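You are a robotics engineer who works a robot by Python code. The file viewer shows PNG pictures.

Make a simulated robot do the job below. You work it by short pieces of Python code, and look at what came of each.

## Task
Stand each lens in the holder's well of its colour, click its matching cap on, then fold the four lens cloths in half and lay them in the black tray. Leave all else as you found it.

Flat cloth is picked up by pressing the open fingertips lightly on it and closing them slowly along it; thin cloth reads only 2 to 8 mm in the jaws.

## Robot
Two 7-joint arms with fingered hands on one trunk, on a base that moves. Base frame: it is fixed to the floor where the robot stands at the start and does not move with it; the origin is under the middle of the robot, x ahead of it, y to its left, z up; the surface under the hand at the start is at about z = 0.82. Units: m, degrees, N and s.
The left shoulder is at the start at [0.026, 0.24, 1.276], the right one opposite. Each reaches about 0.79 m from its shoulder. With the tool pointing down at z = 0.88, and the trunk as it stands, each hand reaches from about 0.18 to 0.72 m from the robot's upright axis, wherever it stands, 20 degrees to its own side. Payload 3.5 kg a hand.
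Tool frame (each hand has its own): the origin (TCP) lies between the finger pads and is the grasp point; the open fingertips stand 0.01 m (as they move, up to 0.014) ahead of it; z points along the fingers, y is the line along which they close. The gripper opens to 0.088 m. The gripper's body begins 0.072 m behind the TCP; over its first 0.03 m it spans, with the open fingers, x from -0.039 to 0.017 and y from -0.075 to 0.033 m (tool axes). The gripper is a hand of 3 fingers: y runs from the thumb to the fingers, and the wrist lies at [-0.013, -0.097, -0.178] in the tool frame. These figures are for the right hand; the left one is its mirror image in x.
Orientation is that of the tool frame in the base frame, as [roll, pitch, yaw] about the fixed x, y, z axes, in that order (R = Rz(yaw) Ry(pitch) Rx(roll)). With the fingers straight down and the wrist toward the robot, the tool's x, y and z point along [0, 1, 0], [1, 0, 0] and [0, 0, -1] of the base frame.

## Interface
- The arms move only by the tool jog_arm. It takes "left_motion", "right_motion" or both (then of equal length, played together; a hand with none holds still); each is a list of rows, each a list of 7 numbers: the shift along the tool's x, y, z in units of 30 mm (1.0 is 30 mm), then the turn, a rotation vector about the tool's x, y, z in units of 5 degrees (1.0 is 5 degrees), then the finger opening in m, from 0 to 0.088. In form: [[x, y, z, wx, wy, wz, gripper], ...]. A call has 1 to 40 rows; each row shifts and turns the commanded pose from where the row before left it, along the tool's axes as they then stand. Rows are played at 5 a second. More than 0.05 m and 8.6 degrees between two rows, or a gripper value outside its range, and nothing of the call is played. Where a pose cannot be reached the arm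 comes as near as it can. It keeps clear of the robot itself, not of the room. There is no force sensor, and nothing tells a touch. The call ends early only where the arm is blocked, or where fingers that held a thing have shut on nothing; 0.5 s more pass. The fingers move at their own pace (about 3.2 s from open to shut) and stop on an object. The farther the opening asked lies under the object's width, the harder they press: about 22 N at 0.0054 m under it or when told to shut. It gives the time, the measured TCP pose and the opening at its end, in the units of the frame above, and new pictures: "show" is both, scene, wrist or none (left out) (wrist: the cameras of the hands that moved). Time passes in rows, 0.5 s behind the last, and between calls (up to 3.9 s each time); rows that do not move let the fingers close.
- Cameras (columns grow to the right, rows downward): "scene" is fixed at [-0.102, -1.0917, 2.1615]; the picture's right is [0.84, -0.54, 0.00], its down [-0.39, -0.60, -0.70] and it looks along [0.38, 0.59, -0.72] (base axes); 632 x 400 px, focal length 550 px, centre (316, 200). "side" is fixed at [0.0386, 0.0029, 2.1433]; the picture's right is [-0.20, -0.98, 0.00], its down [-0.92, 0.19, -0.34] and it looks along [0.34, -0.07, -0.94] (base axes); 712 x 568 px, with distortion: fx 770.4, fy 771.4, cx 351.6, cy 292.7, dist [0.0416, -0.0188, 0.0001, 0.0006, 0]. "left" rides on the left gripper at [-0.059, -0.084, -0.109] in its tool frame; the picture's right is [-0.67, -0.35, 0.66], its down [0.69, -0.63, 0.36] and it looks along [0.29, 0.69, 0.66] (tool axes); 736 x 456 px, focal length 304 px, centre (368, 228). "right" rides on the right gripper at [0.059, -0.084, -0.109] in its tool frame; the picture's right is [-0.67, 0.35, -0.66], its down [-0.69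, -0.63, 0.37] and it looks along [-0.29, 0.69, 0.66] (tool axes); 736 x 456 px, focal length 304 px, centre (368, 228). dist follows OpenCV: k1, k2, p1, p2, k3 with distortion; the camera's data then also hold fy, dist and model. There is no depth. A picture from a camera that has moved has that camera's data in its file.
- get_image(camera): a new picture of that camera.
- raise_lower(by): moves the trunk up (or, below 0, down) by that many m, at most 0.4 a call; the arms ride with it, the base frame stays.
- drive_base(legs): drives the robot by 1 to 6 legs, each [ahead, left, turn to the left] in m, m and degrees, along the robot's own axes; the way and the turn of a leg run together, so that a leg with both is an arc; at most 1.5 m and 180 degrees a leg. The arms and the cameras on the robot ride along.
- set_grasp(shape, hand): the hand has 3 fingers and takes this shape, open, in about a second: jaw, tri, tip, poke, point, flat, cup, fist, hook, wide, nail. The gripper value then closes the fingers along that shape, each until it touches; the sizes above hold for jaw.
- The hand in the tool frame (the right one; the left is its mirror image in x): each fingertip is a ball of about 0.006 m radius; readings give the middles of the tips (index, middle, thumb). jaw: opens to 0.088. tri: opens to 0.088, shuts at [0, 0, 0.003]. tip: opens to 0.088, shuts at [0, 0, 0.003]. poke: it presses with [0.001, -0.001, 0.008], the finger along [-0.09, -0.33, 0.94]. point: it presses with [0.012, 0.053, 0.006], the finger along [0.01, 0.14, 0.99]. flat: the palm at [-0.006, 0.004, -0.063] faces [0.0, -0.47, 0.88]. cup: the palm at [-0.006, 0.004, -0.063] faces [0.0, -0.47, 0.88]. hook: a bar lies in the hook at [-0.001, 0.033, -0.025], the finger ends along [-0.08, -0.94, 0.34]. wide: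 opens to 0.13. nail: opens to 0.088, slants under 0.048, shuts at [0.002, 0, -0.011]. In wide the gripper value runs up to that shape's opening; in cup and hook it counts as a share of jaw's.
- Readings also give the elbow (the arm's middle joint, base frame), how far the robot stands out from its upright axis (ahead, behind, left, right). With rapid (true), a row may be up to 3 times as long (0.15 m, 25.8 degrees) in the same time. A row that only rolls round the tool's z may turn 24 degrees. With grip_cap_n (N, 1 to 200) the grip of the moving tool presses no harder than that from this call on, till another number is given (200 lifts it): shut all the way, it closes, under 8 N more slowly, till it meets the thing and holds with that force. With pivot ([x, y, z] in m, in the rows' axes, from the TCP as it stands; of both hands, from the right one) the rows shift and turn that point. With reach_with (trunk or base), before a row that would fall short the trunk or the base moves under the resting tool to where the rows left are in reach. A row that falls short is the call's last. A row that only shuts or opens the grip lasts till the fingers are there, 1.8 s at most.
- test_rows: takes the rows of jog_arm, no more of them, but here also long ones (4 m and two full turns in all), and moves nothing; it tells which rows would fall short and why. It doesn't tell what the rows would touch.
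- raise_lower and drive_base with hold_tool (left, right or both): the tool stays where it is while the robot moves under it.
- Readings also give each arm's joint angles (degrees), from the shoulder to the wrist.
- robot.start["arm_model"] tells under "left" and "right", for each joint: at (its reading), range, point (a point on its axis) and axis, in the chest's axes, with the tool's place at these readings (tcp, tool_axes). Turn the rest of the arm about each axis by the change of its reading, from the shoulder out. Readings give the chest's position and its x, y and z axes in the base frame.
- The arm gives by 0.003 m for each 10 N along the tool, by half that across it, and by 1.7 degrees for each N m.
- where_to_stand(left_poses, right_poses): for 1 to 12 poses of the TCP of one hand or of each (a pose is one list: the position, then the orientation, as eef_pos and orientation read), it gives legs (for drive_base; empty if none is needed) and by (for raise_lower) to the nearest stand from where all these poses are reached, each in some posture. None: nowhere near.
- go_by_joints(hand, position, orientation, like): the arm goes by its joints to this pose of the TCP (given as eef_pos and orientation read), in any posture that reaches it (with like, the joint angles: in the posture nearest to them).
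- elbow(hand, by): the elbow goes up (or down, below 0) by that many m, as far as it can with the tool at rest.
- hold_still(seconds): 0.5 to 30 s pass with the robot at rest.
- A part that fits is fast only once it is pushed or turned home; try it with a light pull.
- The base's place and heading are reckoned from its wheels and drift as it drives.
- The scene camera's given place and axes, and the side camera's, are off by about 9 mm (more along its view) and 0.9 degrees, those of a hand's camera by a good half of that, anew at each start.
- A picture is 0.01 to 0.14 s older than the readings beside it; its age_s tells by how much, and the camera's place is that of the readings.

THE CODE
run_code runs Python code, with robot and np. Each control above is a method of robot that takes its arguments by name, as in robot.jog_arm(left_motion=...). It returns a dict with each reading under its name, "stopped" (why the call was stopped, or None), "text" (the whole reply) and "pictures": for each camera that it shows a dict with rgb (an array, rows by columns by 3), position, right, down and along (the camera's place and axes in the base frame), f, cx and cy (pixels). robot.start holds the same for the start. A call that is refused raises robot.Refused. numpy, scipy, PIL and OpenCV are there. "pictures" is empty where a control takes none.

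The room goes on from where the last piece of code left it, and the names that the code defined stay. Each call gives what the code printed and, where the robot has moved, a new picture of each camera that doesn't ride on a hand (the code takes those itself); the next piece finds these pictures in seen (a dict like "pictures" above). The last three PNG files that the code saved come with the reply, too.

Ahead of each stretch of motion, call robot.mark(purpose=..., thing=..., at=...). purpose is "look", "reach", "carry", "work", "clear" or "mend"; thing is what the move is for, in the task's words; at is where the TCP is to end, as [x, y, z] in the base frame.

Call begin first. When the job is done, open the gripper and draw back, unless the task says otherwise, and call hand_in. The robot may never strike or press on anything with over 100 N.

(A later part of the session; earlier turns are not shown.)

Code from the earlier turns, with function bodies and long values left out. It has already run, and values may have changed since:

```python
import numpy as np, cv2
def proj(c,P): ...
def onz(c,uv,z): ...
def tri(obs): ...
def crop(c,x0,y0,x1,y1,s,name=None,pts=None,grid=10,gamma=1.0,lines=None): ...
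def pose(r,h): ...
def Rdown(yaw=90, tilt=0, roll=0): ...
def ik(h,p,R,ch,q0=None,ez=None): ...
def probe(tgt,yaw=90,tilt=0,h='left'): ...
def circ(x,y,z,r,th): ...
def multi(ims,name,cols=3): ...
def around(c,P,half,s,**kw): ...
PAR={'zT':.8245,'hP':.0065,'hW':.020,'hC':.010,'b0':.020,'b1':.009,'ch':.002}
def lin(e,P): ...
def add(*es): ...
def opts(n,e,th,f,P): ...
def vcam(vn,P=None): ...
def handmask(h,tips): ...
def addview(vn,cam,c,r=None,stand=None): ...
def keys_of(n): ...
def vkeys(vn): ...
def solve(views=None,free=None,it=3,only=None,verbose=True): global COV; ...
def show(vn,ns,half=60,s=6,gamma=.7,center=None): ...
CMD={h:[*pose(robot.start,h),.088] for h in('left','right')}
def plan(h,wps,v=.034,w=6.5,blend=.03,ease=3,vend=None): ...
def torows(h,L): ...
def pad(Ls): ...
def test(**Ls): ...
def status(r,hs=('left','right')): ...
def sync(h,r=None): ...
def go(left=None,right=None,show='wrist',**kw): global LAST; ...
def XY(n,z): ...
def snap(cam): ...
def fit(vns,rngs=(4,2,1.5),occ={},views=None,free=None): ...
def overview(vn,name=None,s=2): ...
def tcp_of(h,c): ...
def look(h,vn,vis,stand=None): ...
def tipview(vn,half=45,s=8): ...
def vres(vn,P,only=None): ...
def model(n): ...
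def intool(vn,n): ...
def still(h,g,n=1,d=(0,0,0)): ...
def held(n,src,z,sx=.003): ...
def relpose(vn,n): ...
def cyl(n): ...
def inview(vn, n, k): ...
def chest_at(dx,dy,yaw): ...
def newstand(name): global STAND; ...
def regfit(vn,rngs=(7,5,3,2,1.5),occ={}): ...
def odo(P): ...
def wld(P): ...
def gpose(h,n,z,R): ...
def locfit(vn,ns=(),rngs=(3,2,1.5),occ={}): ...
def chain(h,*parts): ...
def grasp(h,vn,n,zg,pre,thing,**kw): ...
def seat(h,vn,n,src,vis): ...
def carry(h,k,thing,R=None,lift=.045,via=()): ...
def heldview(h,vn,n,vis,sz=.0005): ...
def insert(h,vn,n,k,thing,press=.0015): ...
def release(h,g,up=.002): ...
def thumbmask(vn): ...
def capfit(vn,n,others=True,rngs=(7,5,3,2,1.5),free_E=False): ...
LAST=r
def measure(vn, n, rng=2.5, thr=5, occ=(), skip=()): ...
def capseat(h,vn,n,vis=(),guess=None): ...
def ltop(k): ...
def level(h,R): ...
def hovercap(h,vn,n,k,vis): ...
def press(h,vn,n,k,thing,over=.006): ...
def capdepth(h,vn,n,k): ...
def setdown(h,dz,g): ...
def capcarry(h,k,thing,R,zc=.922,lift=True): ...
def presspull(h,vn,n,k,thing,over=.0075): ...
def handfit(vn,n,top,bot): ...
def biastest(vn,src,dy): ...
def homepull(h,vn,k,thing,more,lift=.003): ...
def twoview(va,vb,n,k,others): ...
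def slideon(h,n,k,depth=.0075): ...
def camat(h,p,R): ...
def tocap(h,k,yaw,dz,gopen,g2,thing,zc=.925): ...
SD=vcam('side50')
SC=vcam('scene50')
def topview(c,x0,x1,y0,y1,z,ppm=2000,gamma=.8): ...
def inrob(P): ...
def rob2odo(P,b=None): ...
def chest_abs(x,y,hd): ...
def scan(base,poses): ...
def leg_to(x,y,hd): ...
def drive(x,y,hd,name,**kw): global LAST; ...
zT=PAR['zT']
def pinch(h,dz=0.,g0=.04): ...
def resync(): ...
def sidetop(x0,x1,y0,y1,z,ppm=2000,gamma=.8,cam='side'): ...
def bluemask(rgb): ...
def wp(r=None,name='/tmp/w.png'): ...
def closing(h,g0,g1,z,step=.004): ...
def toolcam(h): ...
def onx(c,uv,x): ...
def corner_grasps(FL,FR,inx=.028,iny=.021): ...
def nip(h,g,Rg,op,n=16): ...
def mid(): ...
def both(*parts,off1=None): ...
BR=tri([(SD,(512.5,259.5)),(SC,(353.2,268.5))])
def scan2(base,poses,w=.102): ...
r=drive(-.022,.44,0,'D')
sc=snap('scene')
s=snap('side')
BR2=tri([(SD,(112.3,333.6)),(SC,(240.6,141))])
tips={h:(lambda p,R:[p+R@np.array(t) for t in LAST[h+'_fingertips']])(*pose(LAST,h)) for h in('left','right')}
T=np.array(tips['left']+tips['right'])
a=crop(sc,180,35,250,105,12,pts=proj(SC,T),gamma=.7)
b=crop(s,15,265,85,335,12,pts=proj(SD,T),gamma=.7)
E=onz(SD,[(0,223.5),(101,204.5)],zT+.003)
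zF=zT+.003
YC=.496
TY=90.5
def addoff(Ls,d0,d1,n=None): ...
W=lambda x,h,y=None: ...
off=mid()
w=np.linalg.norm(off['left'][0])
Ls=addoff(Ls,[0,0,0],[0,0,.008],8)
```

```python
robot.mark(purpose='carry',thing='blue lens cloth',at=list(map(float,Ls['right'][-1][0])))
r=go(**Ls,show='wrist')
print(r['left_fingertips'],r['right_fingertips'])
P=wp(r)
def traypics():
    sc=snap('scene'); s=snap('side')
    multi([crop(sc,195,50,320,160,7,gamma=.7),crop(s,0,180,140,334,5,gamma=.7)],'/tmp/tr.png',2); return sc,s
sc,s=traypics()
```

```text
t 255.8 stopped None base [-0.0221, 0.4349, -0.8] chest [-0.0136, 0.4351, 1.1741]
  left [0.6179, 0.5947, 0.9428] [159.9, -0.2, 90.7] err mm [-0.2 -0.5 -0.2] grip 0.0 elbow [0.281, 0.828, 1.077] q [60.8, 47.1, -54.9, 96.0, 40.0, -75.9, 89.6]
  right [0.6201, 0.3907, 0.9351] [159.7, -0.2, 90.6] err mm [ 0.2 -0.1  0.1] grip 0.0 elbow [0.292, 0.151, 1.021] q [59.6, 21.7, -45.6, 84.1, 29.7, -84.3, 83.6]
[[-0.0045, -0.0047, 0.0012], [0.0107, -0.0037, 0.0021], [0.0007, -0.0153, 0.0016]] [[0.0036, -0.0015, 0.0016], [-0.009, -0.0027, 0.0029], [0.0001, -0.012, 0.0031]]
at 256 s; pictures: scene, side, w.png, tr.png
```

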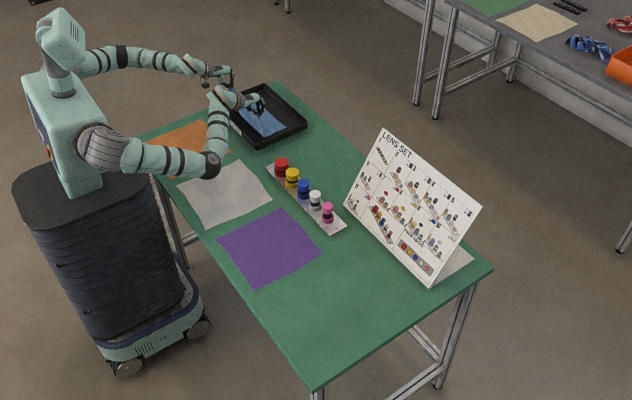

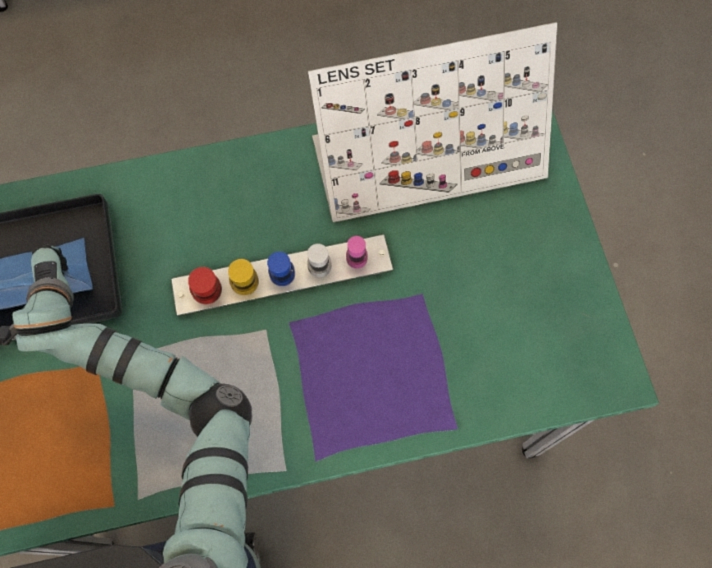

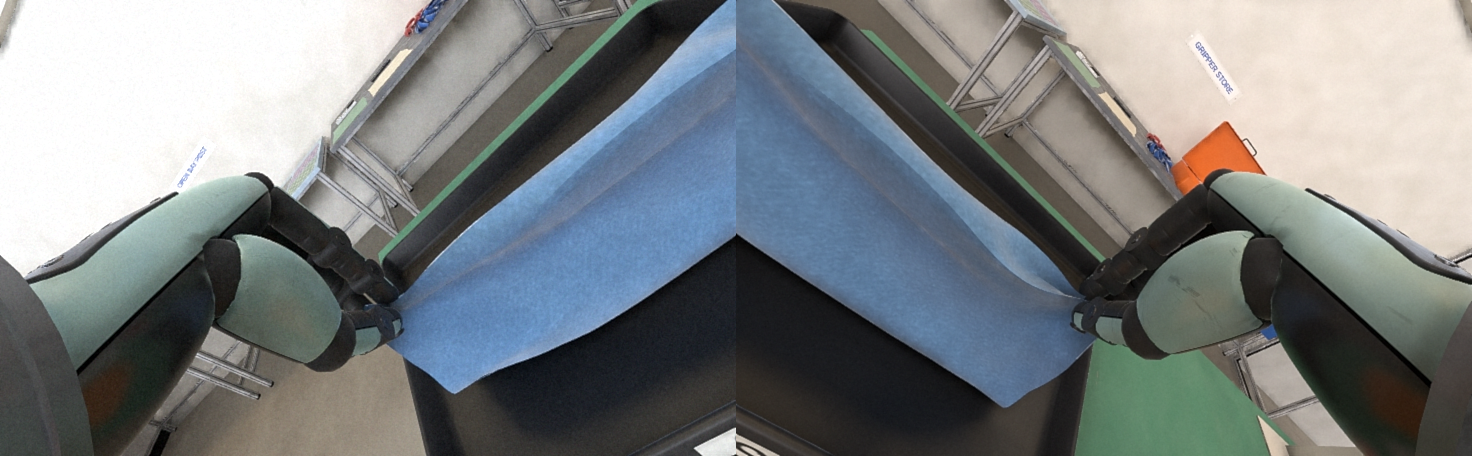

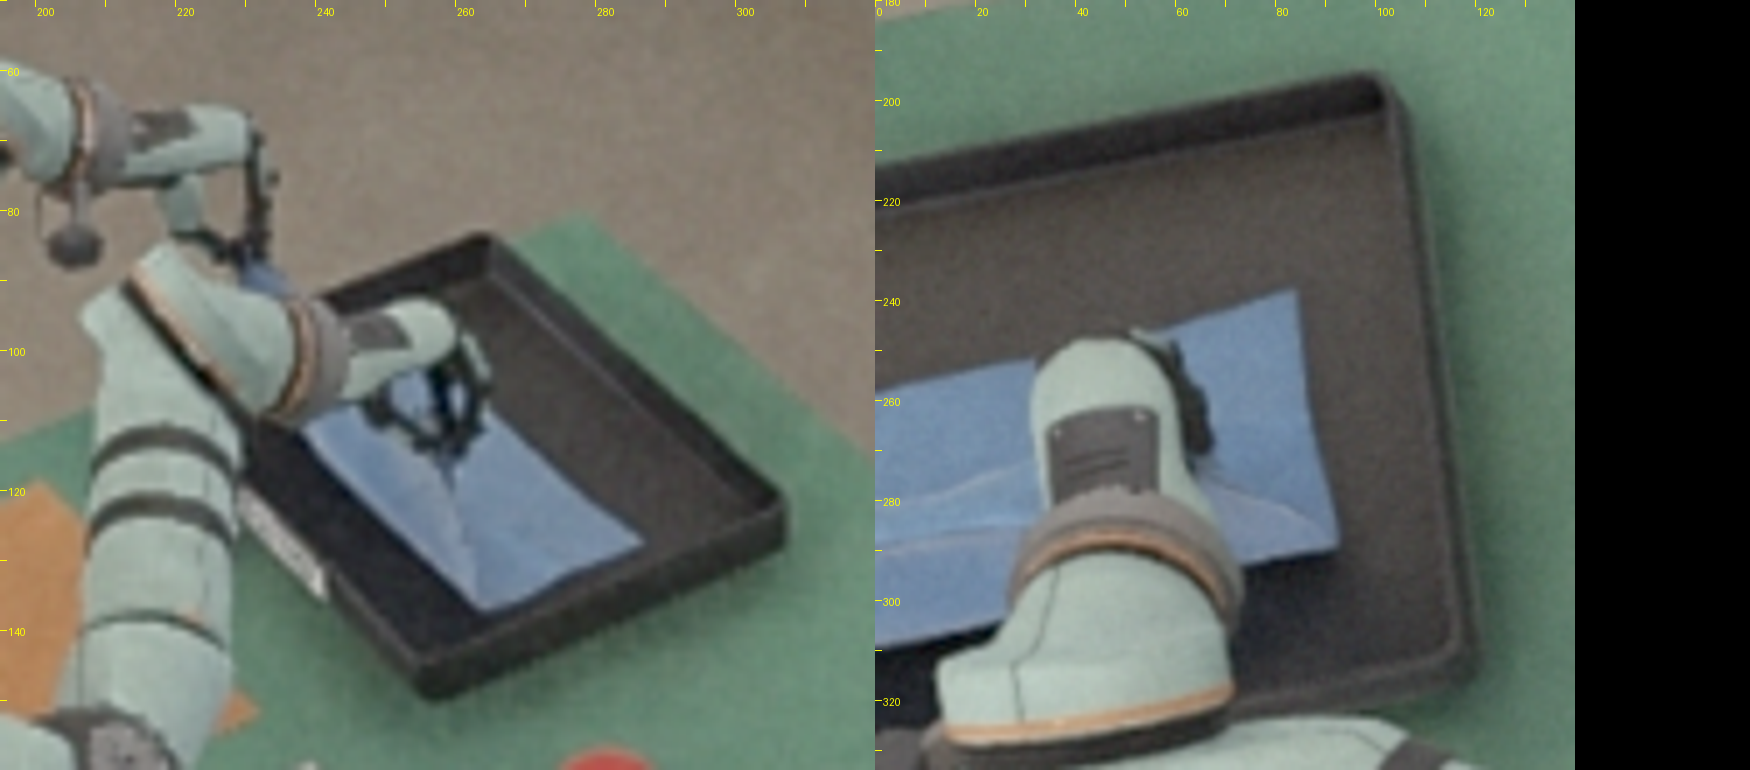

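```python
print('side',onz(SD,[(84.7,237.6),(58,245.3),(31,251.8),(0,257.8),(93,289.5),(0,309.5)],zF))
print('scene',onz(SC,[(287,127.3),(276,120),(265,109.3),(264,137.5)],zF))
print(tri([(SD,(84.7,237.6)),(SC,(287,127.3))]))
vl=look('left','D_l',[]); vr=look('right','D_r',[])
multi([topview(vcam('D_l'),.53,.82,.3,.68,zF,2000),topview(vcam('D_r'),.53,.82,.3,.68,zF,2000)],'/tmp/tv2.png',2)
```

```text
side [[0.7229 0.3812 0.822 ]
 [0.7173 0.431  0.822 ]
 [0.7142 0.4807 0.822 ]
 [0.7137 0.5371 0.822 ]
 [0.6162 0.3754 0.822 ]
 [0.6118 0.542  0.822 ]]
scene [[0.7235 0.3836 0.822 ]
 [0.7121 0.4479 0.822 ]
 [0.7118 0.5339 0.822 ]
 [0.6183 0.3817 0.822 ]]
[0.7216 0.3804 0.8248]
D_l tcp [0.618  0.5945 0.9431] minus cmd mm [-0.1 -0.8  0.1] deg [ 0.09 -0.23  0.02]
D_r tcp [0.6201 0.3903 0.9353] minus cmd mm [ 0.2 -0.5  0.3] deg [ 0.19 -0.15  0.13]
at 256 s; pictures: tv2.png
```

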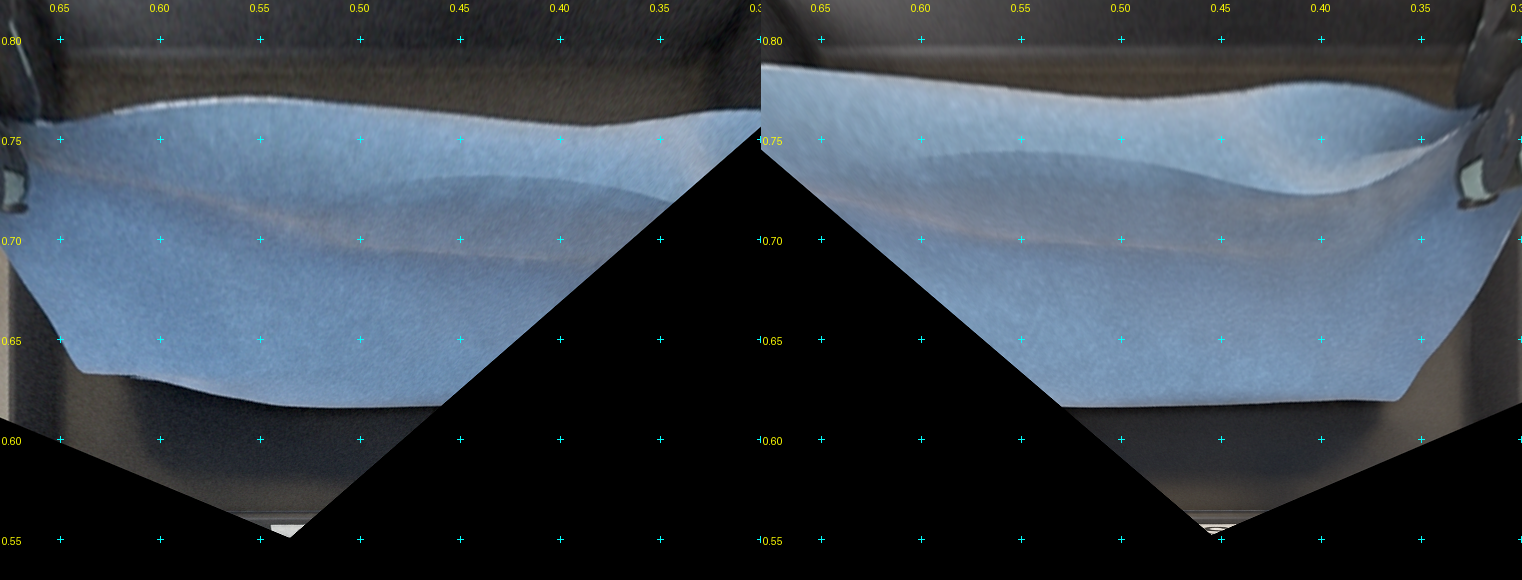

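```python
off=mid(); w=np.linalg.norm(off['left'][0])
Ls=both(([(W(.625,.08,.500),Rdown(TY,18),0,.014),(W(.65,.048,.504),Rdown(TY,16),0,.013),(W(.681,.024,.505),Rdown(TY,15),0,.010)],dict(ease=2.5)),off1={'left':[w,0,0],'right':[-w,0,0]})
Ls=addoff(Ls,[0,0,0],[.004,0,0])
for h in Ls:
    p,R,_=Ls[h][-1]; Ls[h]+=[(p,R,.02),(p,R,.04),(p,R,.04)]
print(test(**Ls))
robot.mark(purpose='work',thing='blue lens cloth',at=list(map(float,Ls['right'][-1][0])))
r=go(**Ls,show='wrist')
print(r['left_fingertips'],r['right_fingertips'])
P=wp(r); sc,s=traypics()
```

```text
([15, 15], ['every row is in reach'])
t 260.4 stopped None base [-0.0221, 0.4349, -0.8] chest [-0.0131, 0.4352, 1.174]
  left [0.6844, 0.6039, 0.8457] [165.3, -0.1, 90.5] err mm [ 0.3 -0.4 -0.3] grip 0.0392 elbow [0.305, 0.765, 1.059] q [64.5, 34.5, -61.5, 61.7, 37.5, -51.3, 75.1]
  right [0.6827, 0.3994, 0.8462] [164.7, -0.2, 90.4] err mm [ 0.8 -0.3  0.2] grip 0.0389 elbow [0.307, 0.22, 1.042] q [67.9, 10.7, -50.9, 45.1, 25.4, -55.7, 73.9]
[[-0.0038, 0.0262, 0.0028], [0.0091, 0.0263, 0.0031], [-0.0004, -0.0261, 0.0024]] [[0.0053, 0.0258, 0.0038], [-0.008, 0.0261, 0.0046], [0.0008, -0.0266, 0.0038]]
at 260 s; pictures: scene, side, w.png, tr.png
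```

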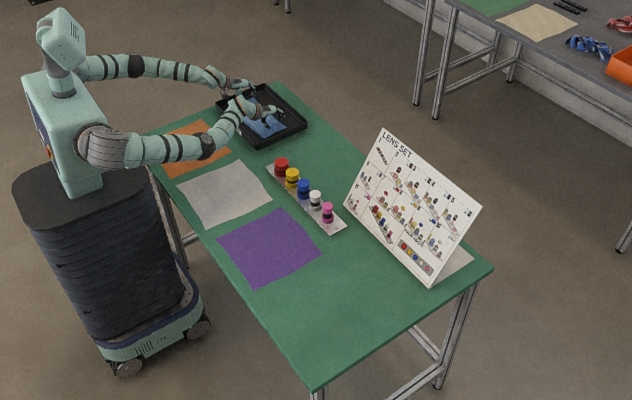

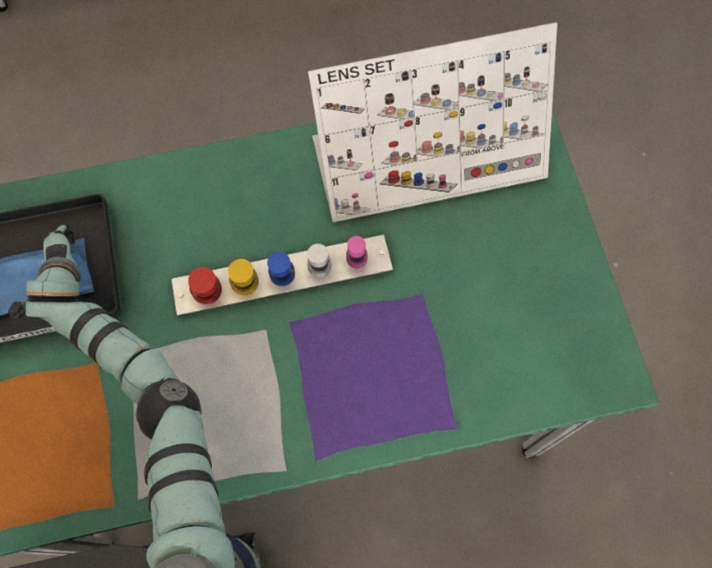

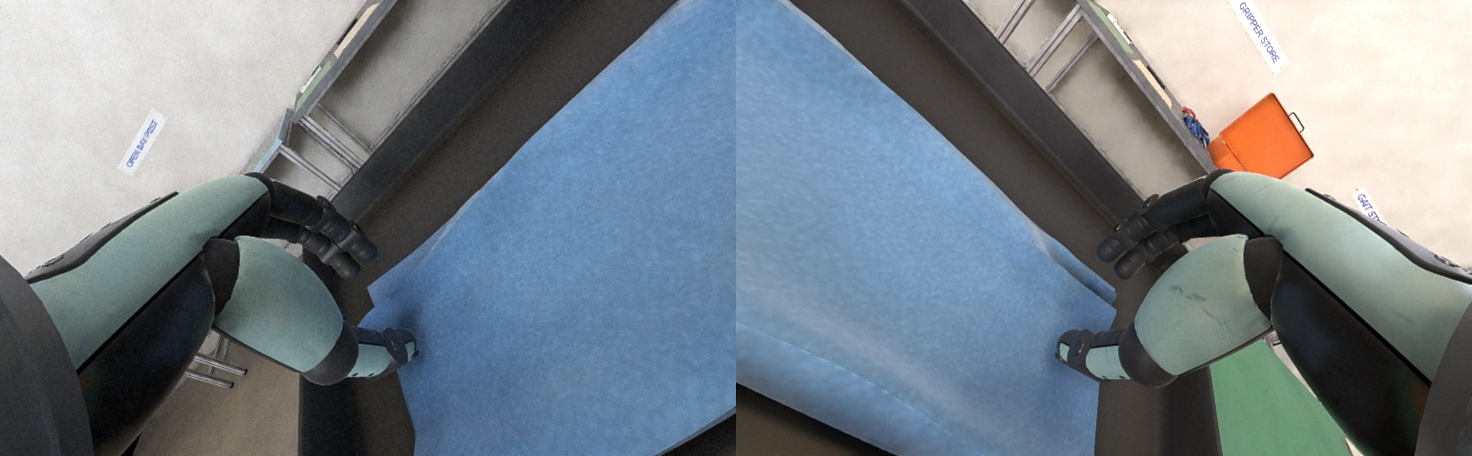

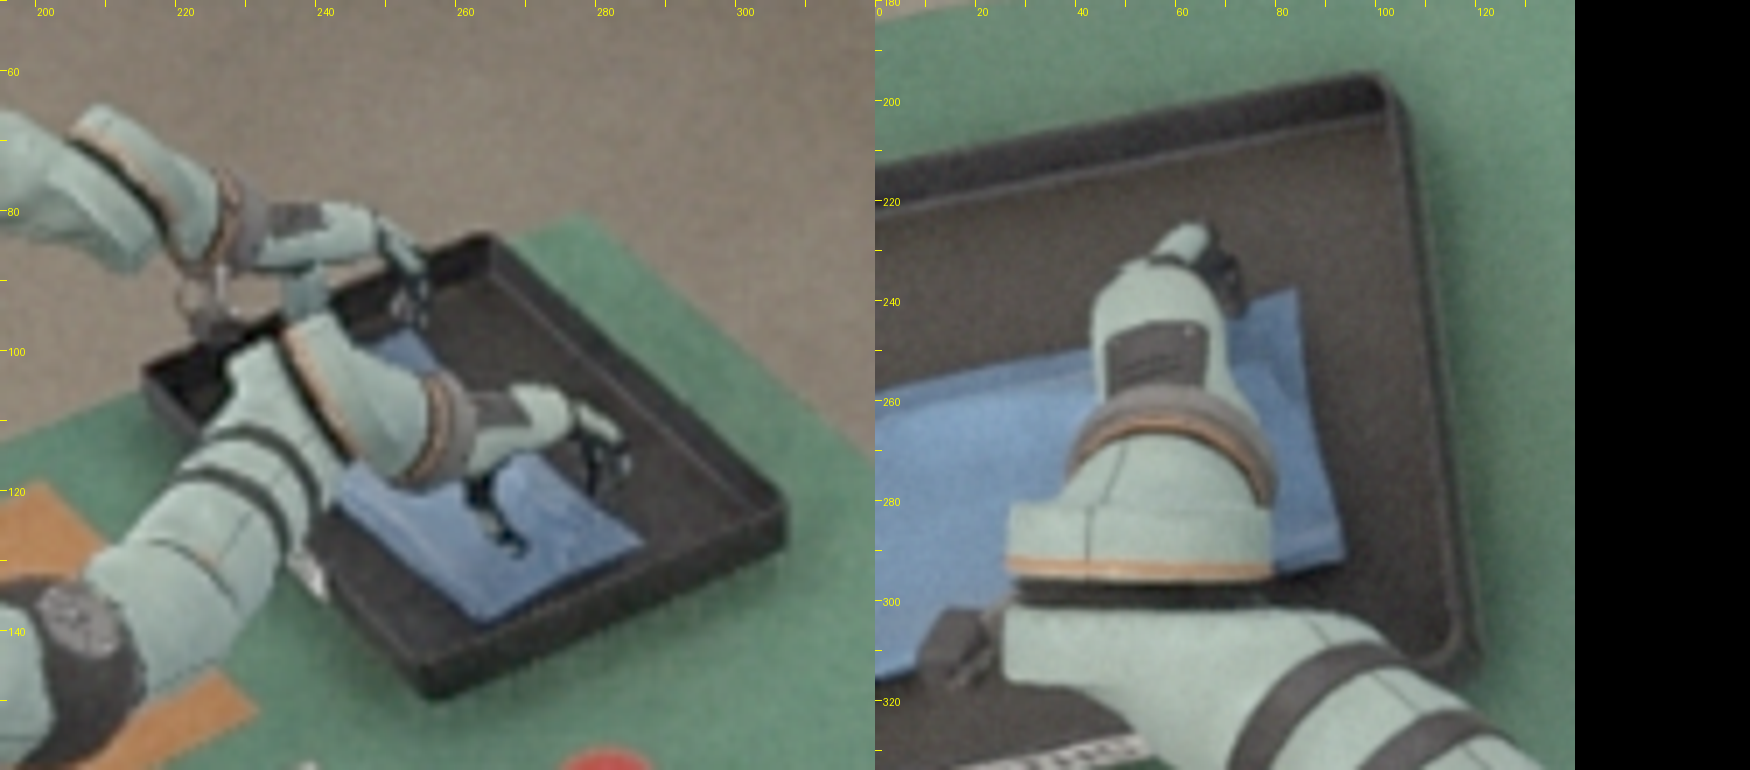

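```python
vl=look('left','D_l2',[]); vr=look('right','D_r2',[])
multi([topview(vcam('D_l2'),.57,.77,.42,.66,zF+.003,3200),topview(vcam('D_r2'),.57,.77,.35,.59,zF+.003,3200)],'/tmp/tv2.png',2)
multi([crop(P['left'],330,170,530,400,4,gamma=.9),crop(P['right'],236,170,436,400,4,gamma=.9)],'/tmp/w2.png',2)
multi([crop(sc,250,105,300,145,16,gamma=.9),crop(s,50,230,105,300,9,gamma=.9)],'/tmp/tr.png',2)
```

```text
D_l2 tcp [0.6845 0.6041 0.8456] minus cmd mm [ 0.4 -0.3 -0.3] deg [ 0.08  0.12 -0.06]
D_r2 tcp [0.6828 0.3991 0.8463] minus cmd mm [ 0.9 -0.5  0.3] deg [ 0.29 -0.17  0.01]
at 260 s; pictures: tv2.png, w2.png, tr.png
```

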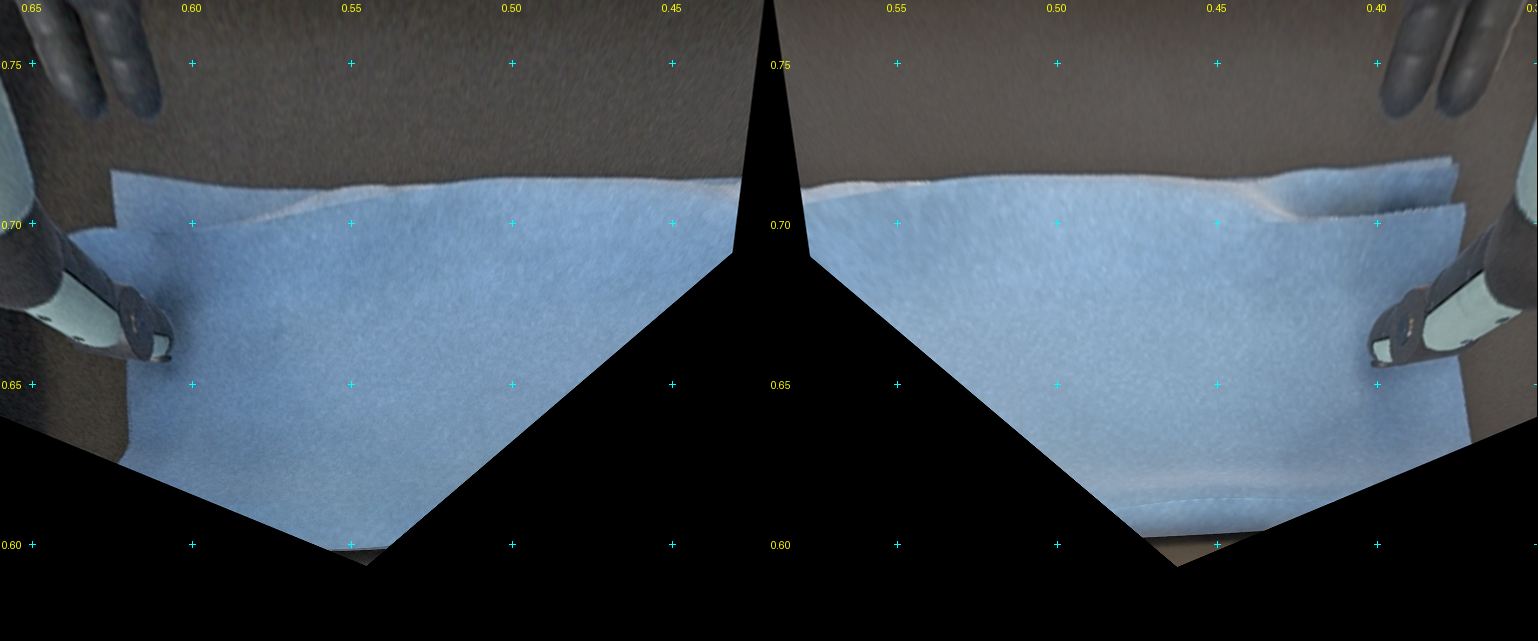

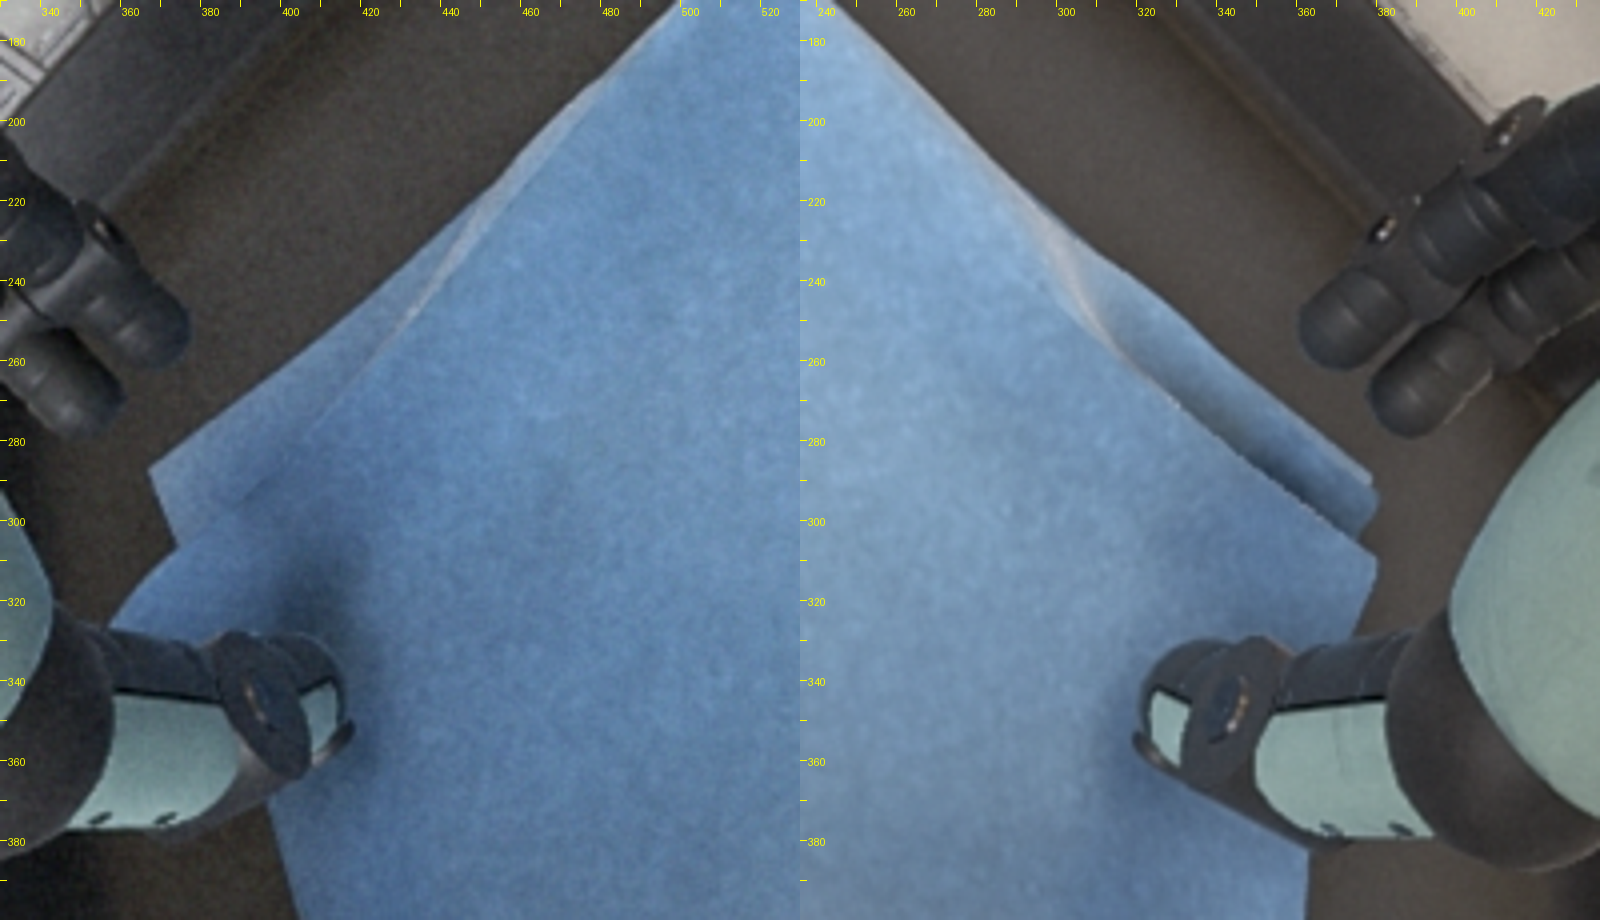

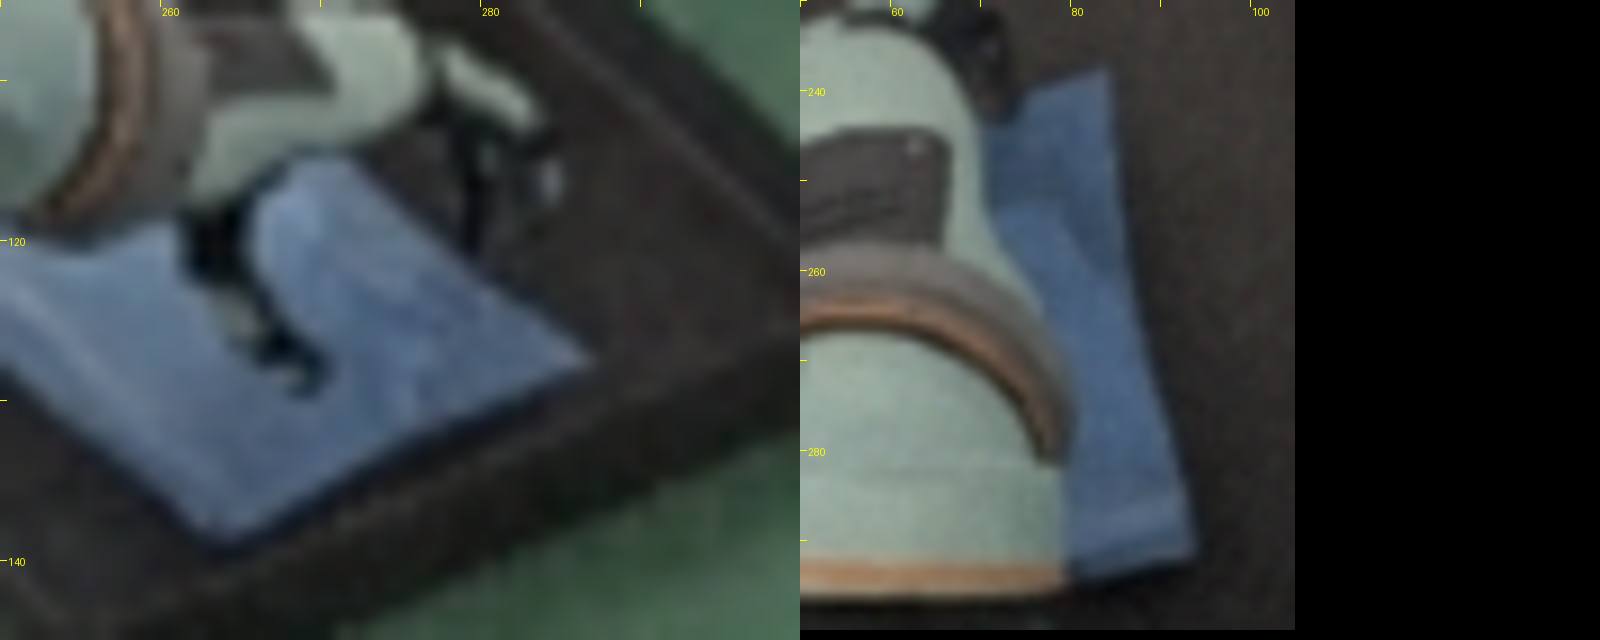

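```python
def avg(cam,n=4):
    A=[snap(cam) for _ in range(n)]; c=dict(A[0]); c['rgb']=np.mean([a['rgb'].astype(float) for a in A],0); return c
def enh(c,x0,y0,x1,y1,s,lo,hi,ch=2):
    a=np.clip((c['rgb'][...,ch].astype(float)-lo)/(hi-lo),0,1); a=(np.dstack([a]*3)*255).astype(np.uint8); return crop(a,x0,y0,x1,y1,s)
sa=avg('side'); ca=avg('scene')
print(sa['rgb'][270,20],sa['rgb'][245,80],ca['rgb'][125,275])
multi([enh(sa,0,228,100,320,9,70,170),enh(ca,235,88,295,145,14,70,170)],'/tmp/e.png',2)
```

```text
[ 91.75 123.   154.5 ] [ 55.25  76.5  101.  ] [ 60.75  84.   112.  ]
at 260 s; pictures: e.png
```

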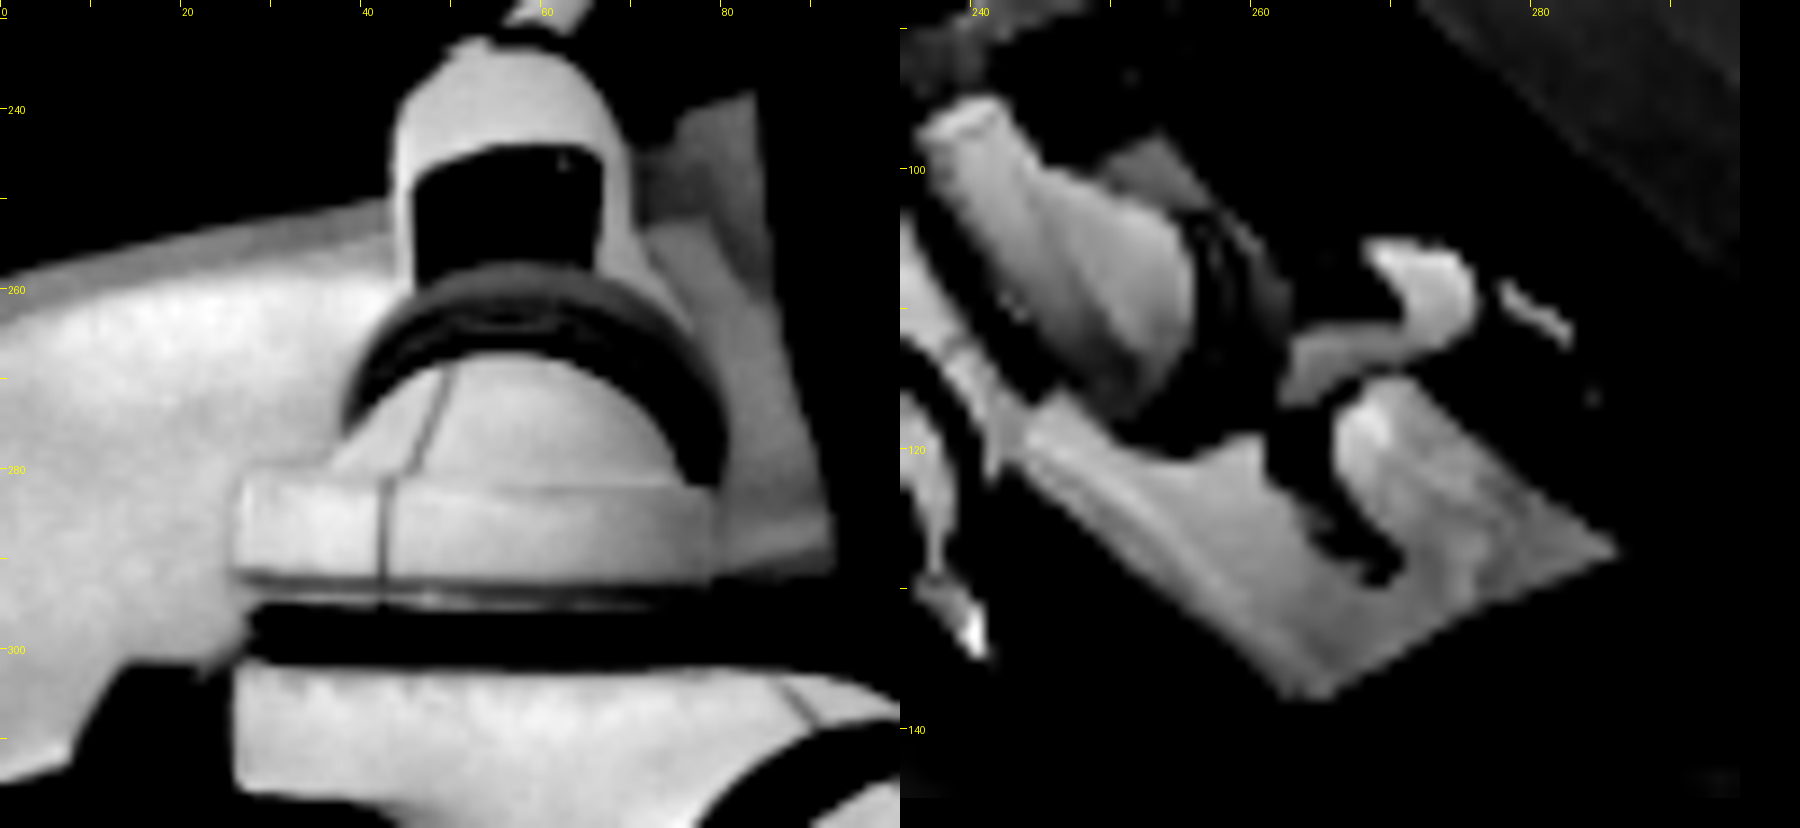

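```python
off=mid(); c=CMD['mid'][0]
Ls=both(([(c+[0,0,.04],None,.04,.016),(W(.63,.115,.503),Rdown(TY,10),.045,.028)],dict(ease=2)))
robot.mark(purpose='clear',thing='blue lens cloth',at=list(map(float,Ls['right'][-1][0])))
r=go(**Ls,show='wrist'); P=wp(r)
vl=look('left','D_l3',[]); vr=look('right','D_r3',[])
multi([topview(vcam('D_l3'),.57,.77,.42,.66,zF+.003,3200),topview(vcam('D_r3'),.57,.77,.35,.59,zF+.003,3200)],'/tmp/tv2.png',2)
sa=avg('side'); ca=avg('scene')
multi([enh(sa,0,228,100,320,9,70,170),enh(ca,235,88,295,145,14,70,170)],'/tmp/e.png',2)
```

```text
t 262.3 stopped None base [-0.0221, 0.4349, -0.8] chest [-0.0133, 0.4352, 1.1744]
  left [0.6337, 0.6014, 0.9367] [170.0, -0.1, 90.6] err mm [ 0.6 -0.9 -0.1] grip 0.0444 elbow [0.298, 0.813, 1.101] q [67.4, 46.0, -57.6, 85.6, 55.4, -74.5, 80.9]
  right [0.631, 0.3967, 0.9378] [169.9, 0.0, 90.6] err mm [ 0.1 -1.   0.7] grip 0.044 elbow [0.309, 0.174, 1.047] q [66.0, 19.0, -43.3, 73.9, 43.0, -87.6, 78.2]
D_l3 tcp [0.6337 0.6015 0.9368] minus cmd mm [ 0.6 -0.8 -0. ] deg [ 0.09 -0.16  0.03]
D_r3 tcp [0.631  0.3965 0.9379] minus cmd mm [ 0.1 -1.1  0.8] deg [0.05 0.04 0.18]
at 262 s; pictures: scene, side, w.png, tv2.png, e.png
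```

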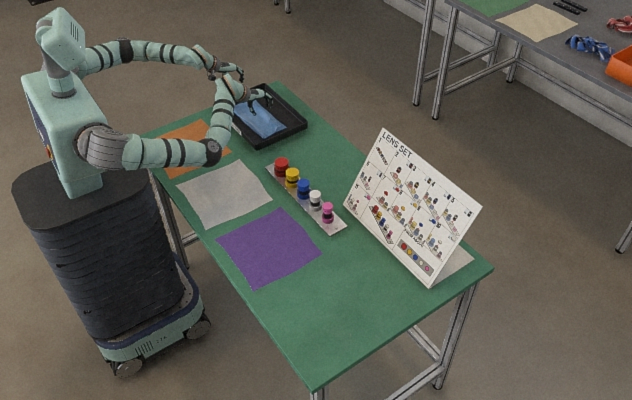

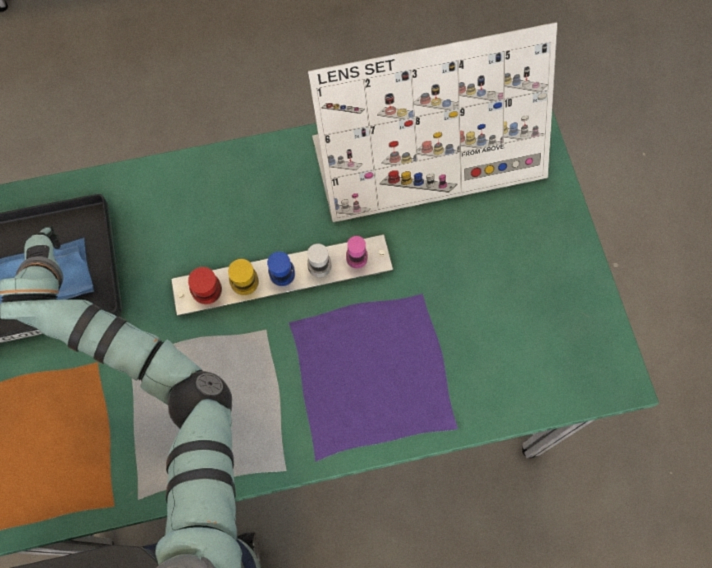

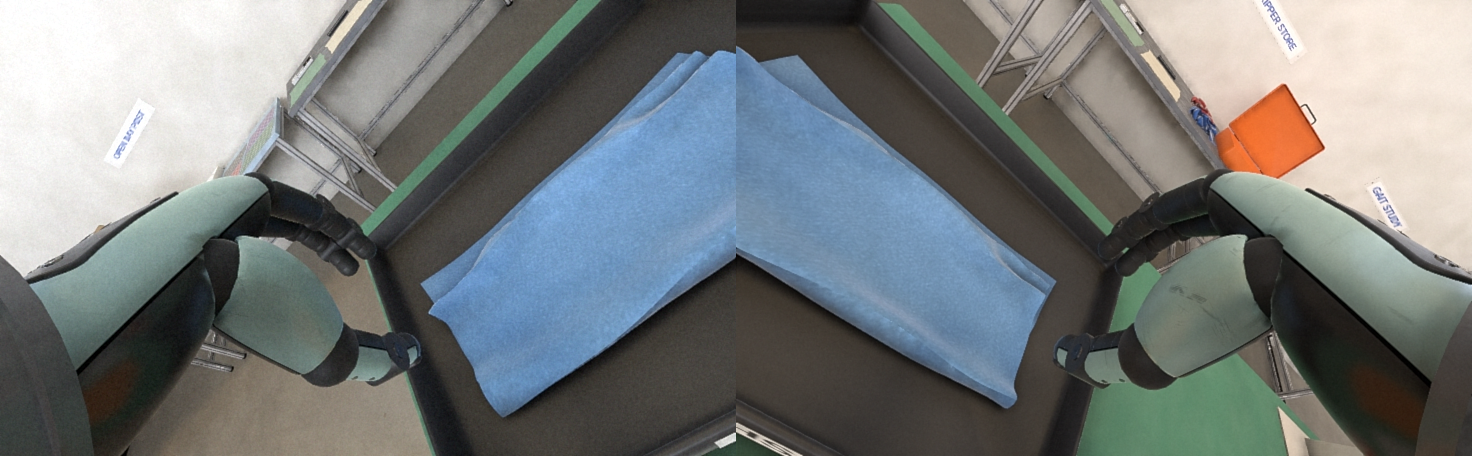

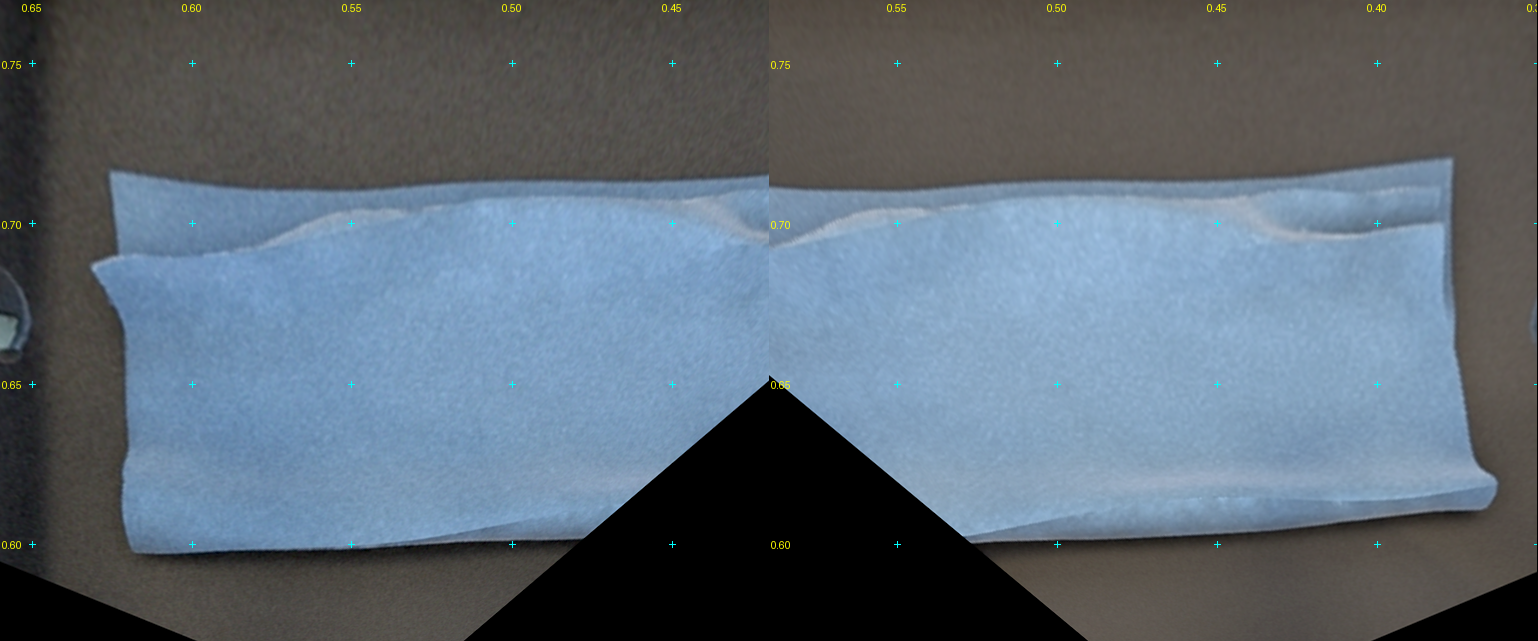

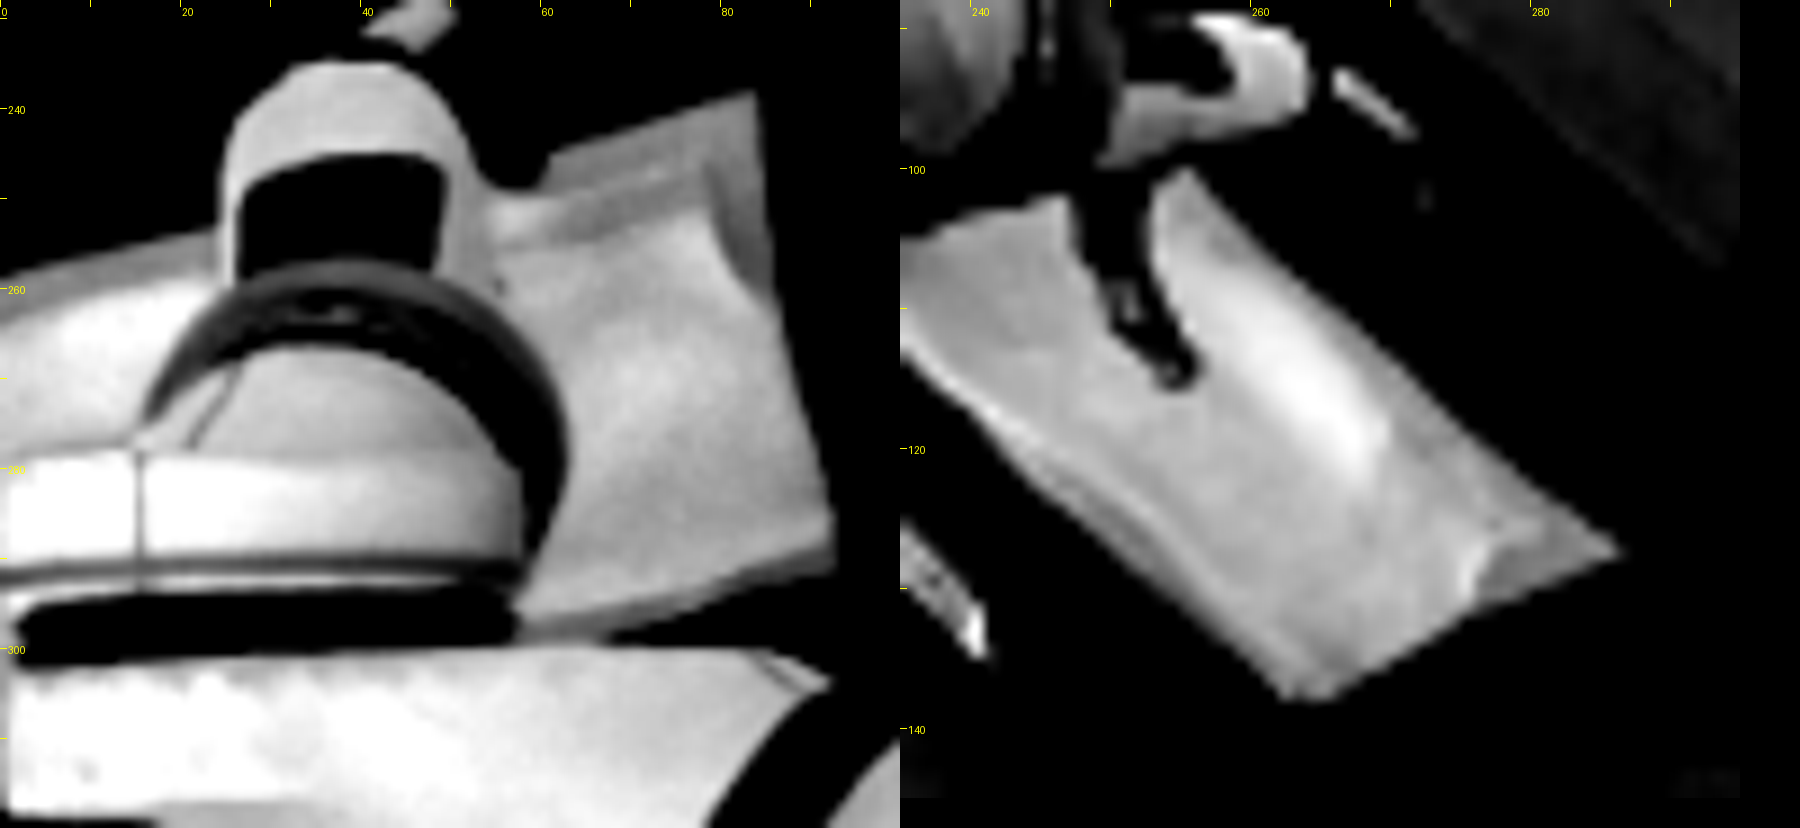

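```python
robot.mark(purpose='mend',thing='blue lens cloth',at=[.631,.397,.868])
r=robot.raise_lower(by=-.07); LAST=r
for h in('left','right'): sync(h)
status(r); print(r['chest axes'],r['trunk travel left (down, up)'])
b=LAST['robot x, y, heading']
scan2(b,{'nip':(.69,.50,.836,3),'up':(.66,.5,1.0,30),'hang':(.60,.495,1.09,45),'touch':(.60,.495,1.04,40),'turn':(.725,.495,.94,40),'end':(.66,.495,.86,38),'opick':(.45,.503,.829,0),'olift':(.47,.503,1.1,45),'wpick':(.452,.205,.829,0),'wlift':(.47,.3,1.1,45)})
```

```text
t 263.7 stopped None base [-0.022, 0.4349, -0.8] chest [0.0125, 0.4352, 1.1009]
  left [0.6325, 0.602, 0.8683] [170.3, 0.1, 90.6] err mm [0. 0. 0.] grip 0.0444 elbow [0.298, 0.797, 0.949] q [57.1, 37.9, -32.1, 93.6, 50.6, -91.3, 72.9]
  right [0.6298, 0.3978, 0.869] [169.8, -0.1, 90.5] err mm [0. 0. 0.] grip 0.044 elbow [0.286, 0.241, 0.9] q [57.4, 1.2, -15.0, 82.6, 23.1, -98.0, 59.5]
[[0.9796, -0.0099, -0.2009], [0.01, 1.0, -0.0009], [0.2009, -0.0011, 0.9796]] [-0.18, 0.274]
l nip      err 0.0 [ 66.  31. -34.  66.  53. -80.  58.] elbow [0.33 0.75 0.97]
l up       err 0.0 [ 61.  38. -25. 101.  39. -88.  70.] elbow [0.31 0.8  0.97]
l hang     err 0.0 [ 59.  40. -21. 120.  34. -97.  76.] elbow [0.31 0.81 0.97]
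l touch    err 0.0 [ 55.  39. -22. 119.  34. -96.  76.] elbow [0.29 0.81 0.95]
l turn     err 0.0 [ 60.  35. -34.  83.  13. -59.  73.] elbow [0.31 0.78 0.95]
l end      err 0.0 [ 46.  35. -35.  95.   4. -62.  78.] elbow [0.26 0.8  0.9 ]
l opick    err 0.0 [  44.   52.  -40.  129.   65. -111.  102.] elbow [0.24 0.87 0.94]
l olift    err 21.3 [  54.    2.   -0.  142.   32. -130.   51.] elbow [0.28 0.64 0.89]
l wpick    err 0.0 [  46.  -21.  -32.   87.   17. -122.   85.] elbow [0.2  0.52 0.87]
l wlift    err 0.0 [  62.   -8.  -34.  122.    8. -129.   75.] elbow [0.28 0.57 0.91]
r nip      err 0.0 [ 72.   3. -14.  50.  25. -82.  54.] elbow [0.33 0.26 0.96]
r up       err 0.0 [ 64.   4. -15.  89.  15. -92.  59.] elbow [0.31 0.24 0.93]
r hang     err 0.0 [ 62.   4. -17. 109.   9. -98.  59.] elbow [0.31 0.24 0.92]
r touch    err 0.0 [ 57.   3. -19. 108.   9. -97.  60.] elbow [0.29 0.23 0.9 ]
r turn     err 0.0 [ 64.  10. -25.  71.  -3. -62.  66.] elbow [0.32 0.21 0.93]
r end      err 0.0 [ 49.   9. -29.  84. -10. -64.  70.] elbow [0.26 0.2  0.87]
r opick    err 0.0 [  27.  -21.  -17.  115.   11. -120.   51.] elbow [0.14 0.32 0.83]
r olift    err 0.0 [  51.  -15.  -23.  132.   -1. -116.   49.] elbow [0.24 0.32 0.88]
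r wpick    err 0.0 [  28.    2.   29.  124.   56. -131.   30.] elbow [0.16 0.18 0.81]
r wlift    err 21.6 [  46.   49.    0.  142.   60. -112.   78.] elbow [ 0.24 -0.    0.96]
at 264 s; pictures: scene, side
```

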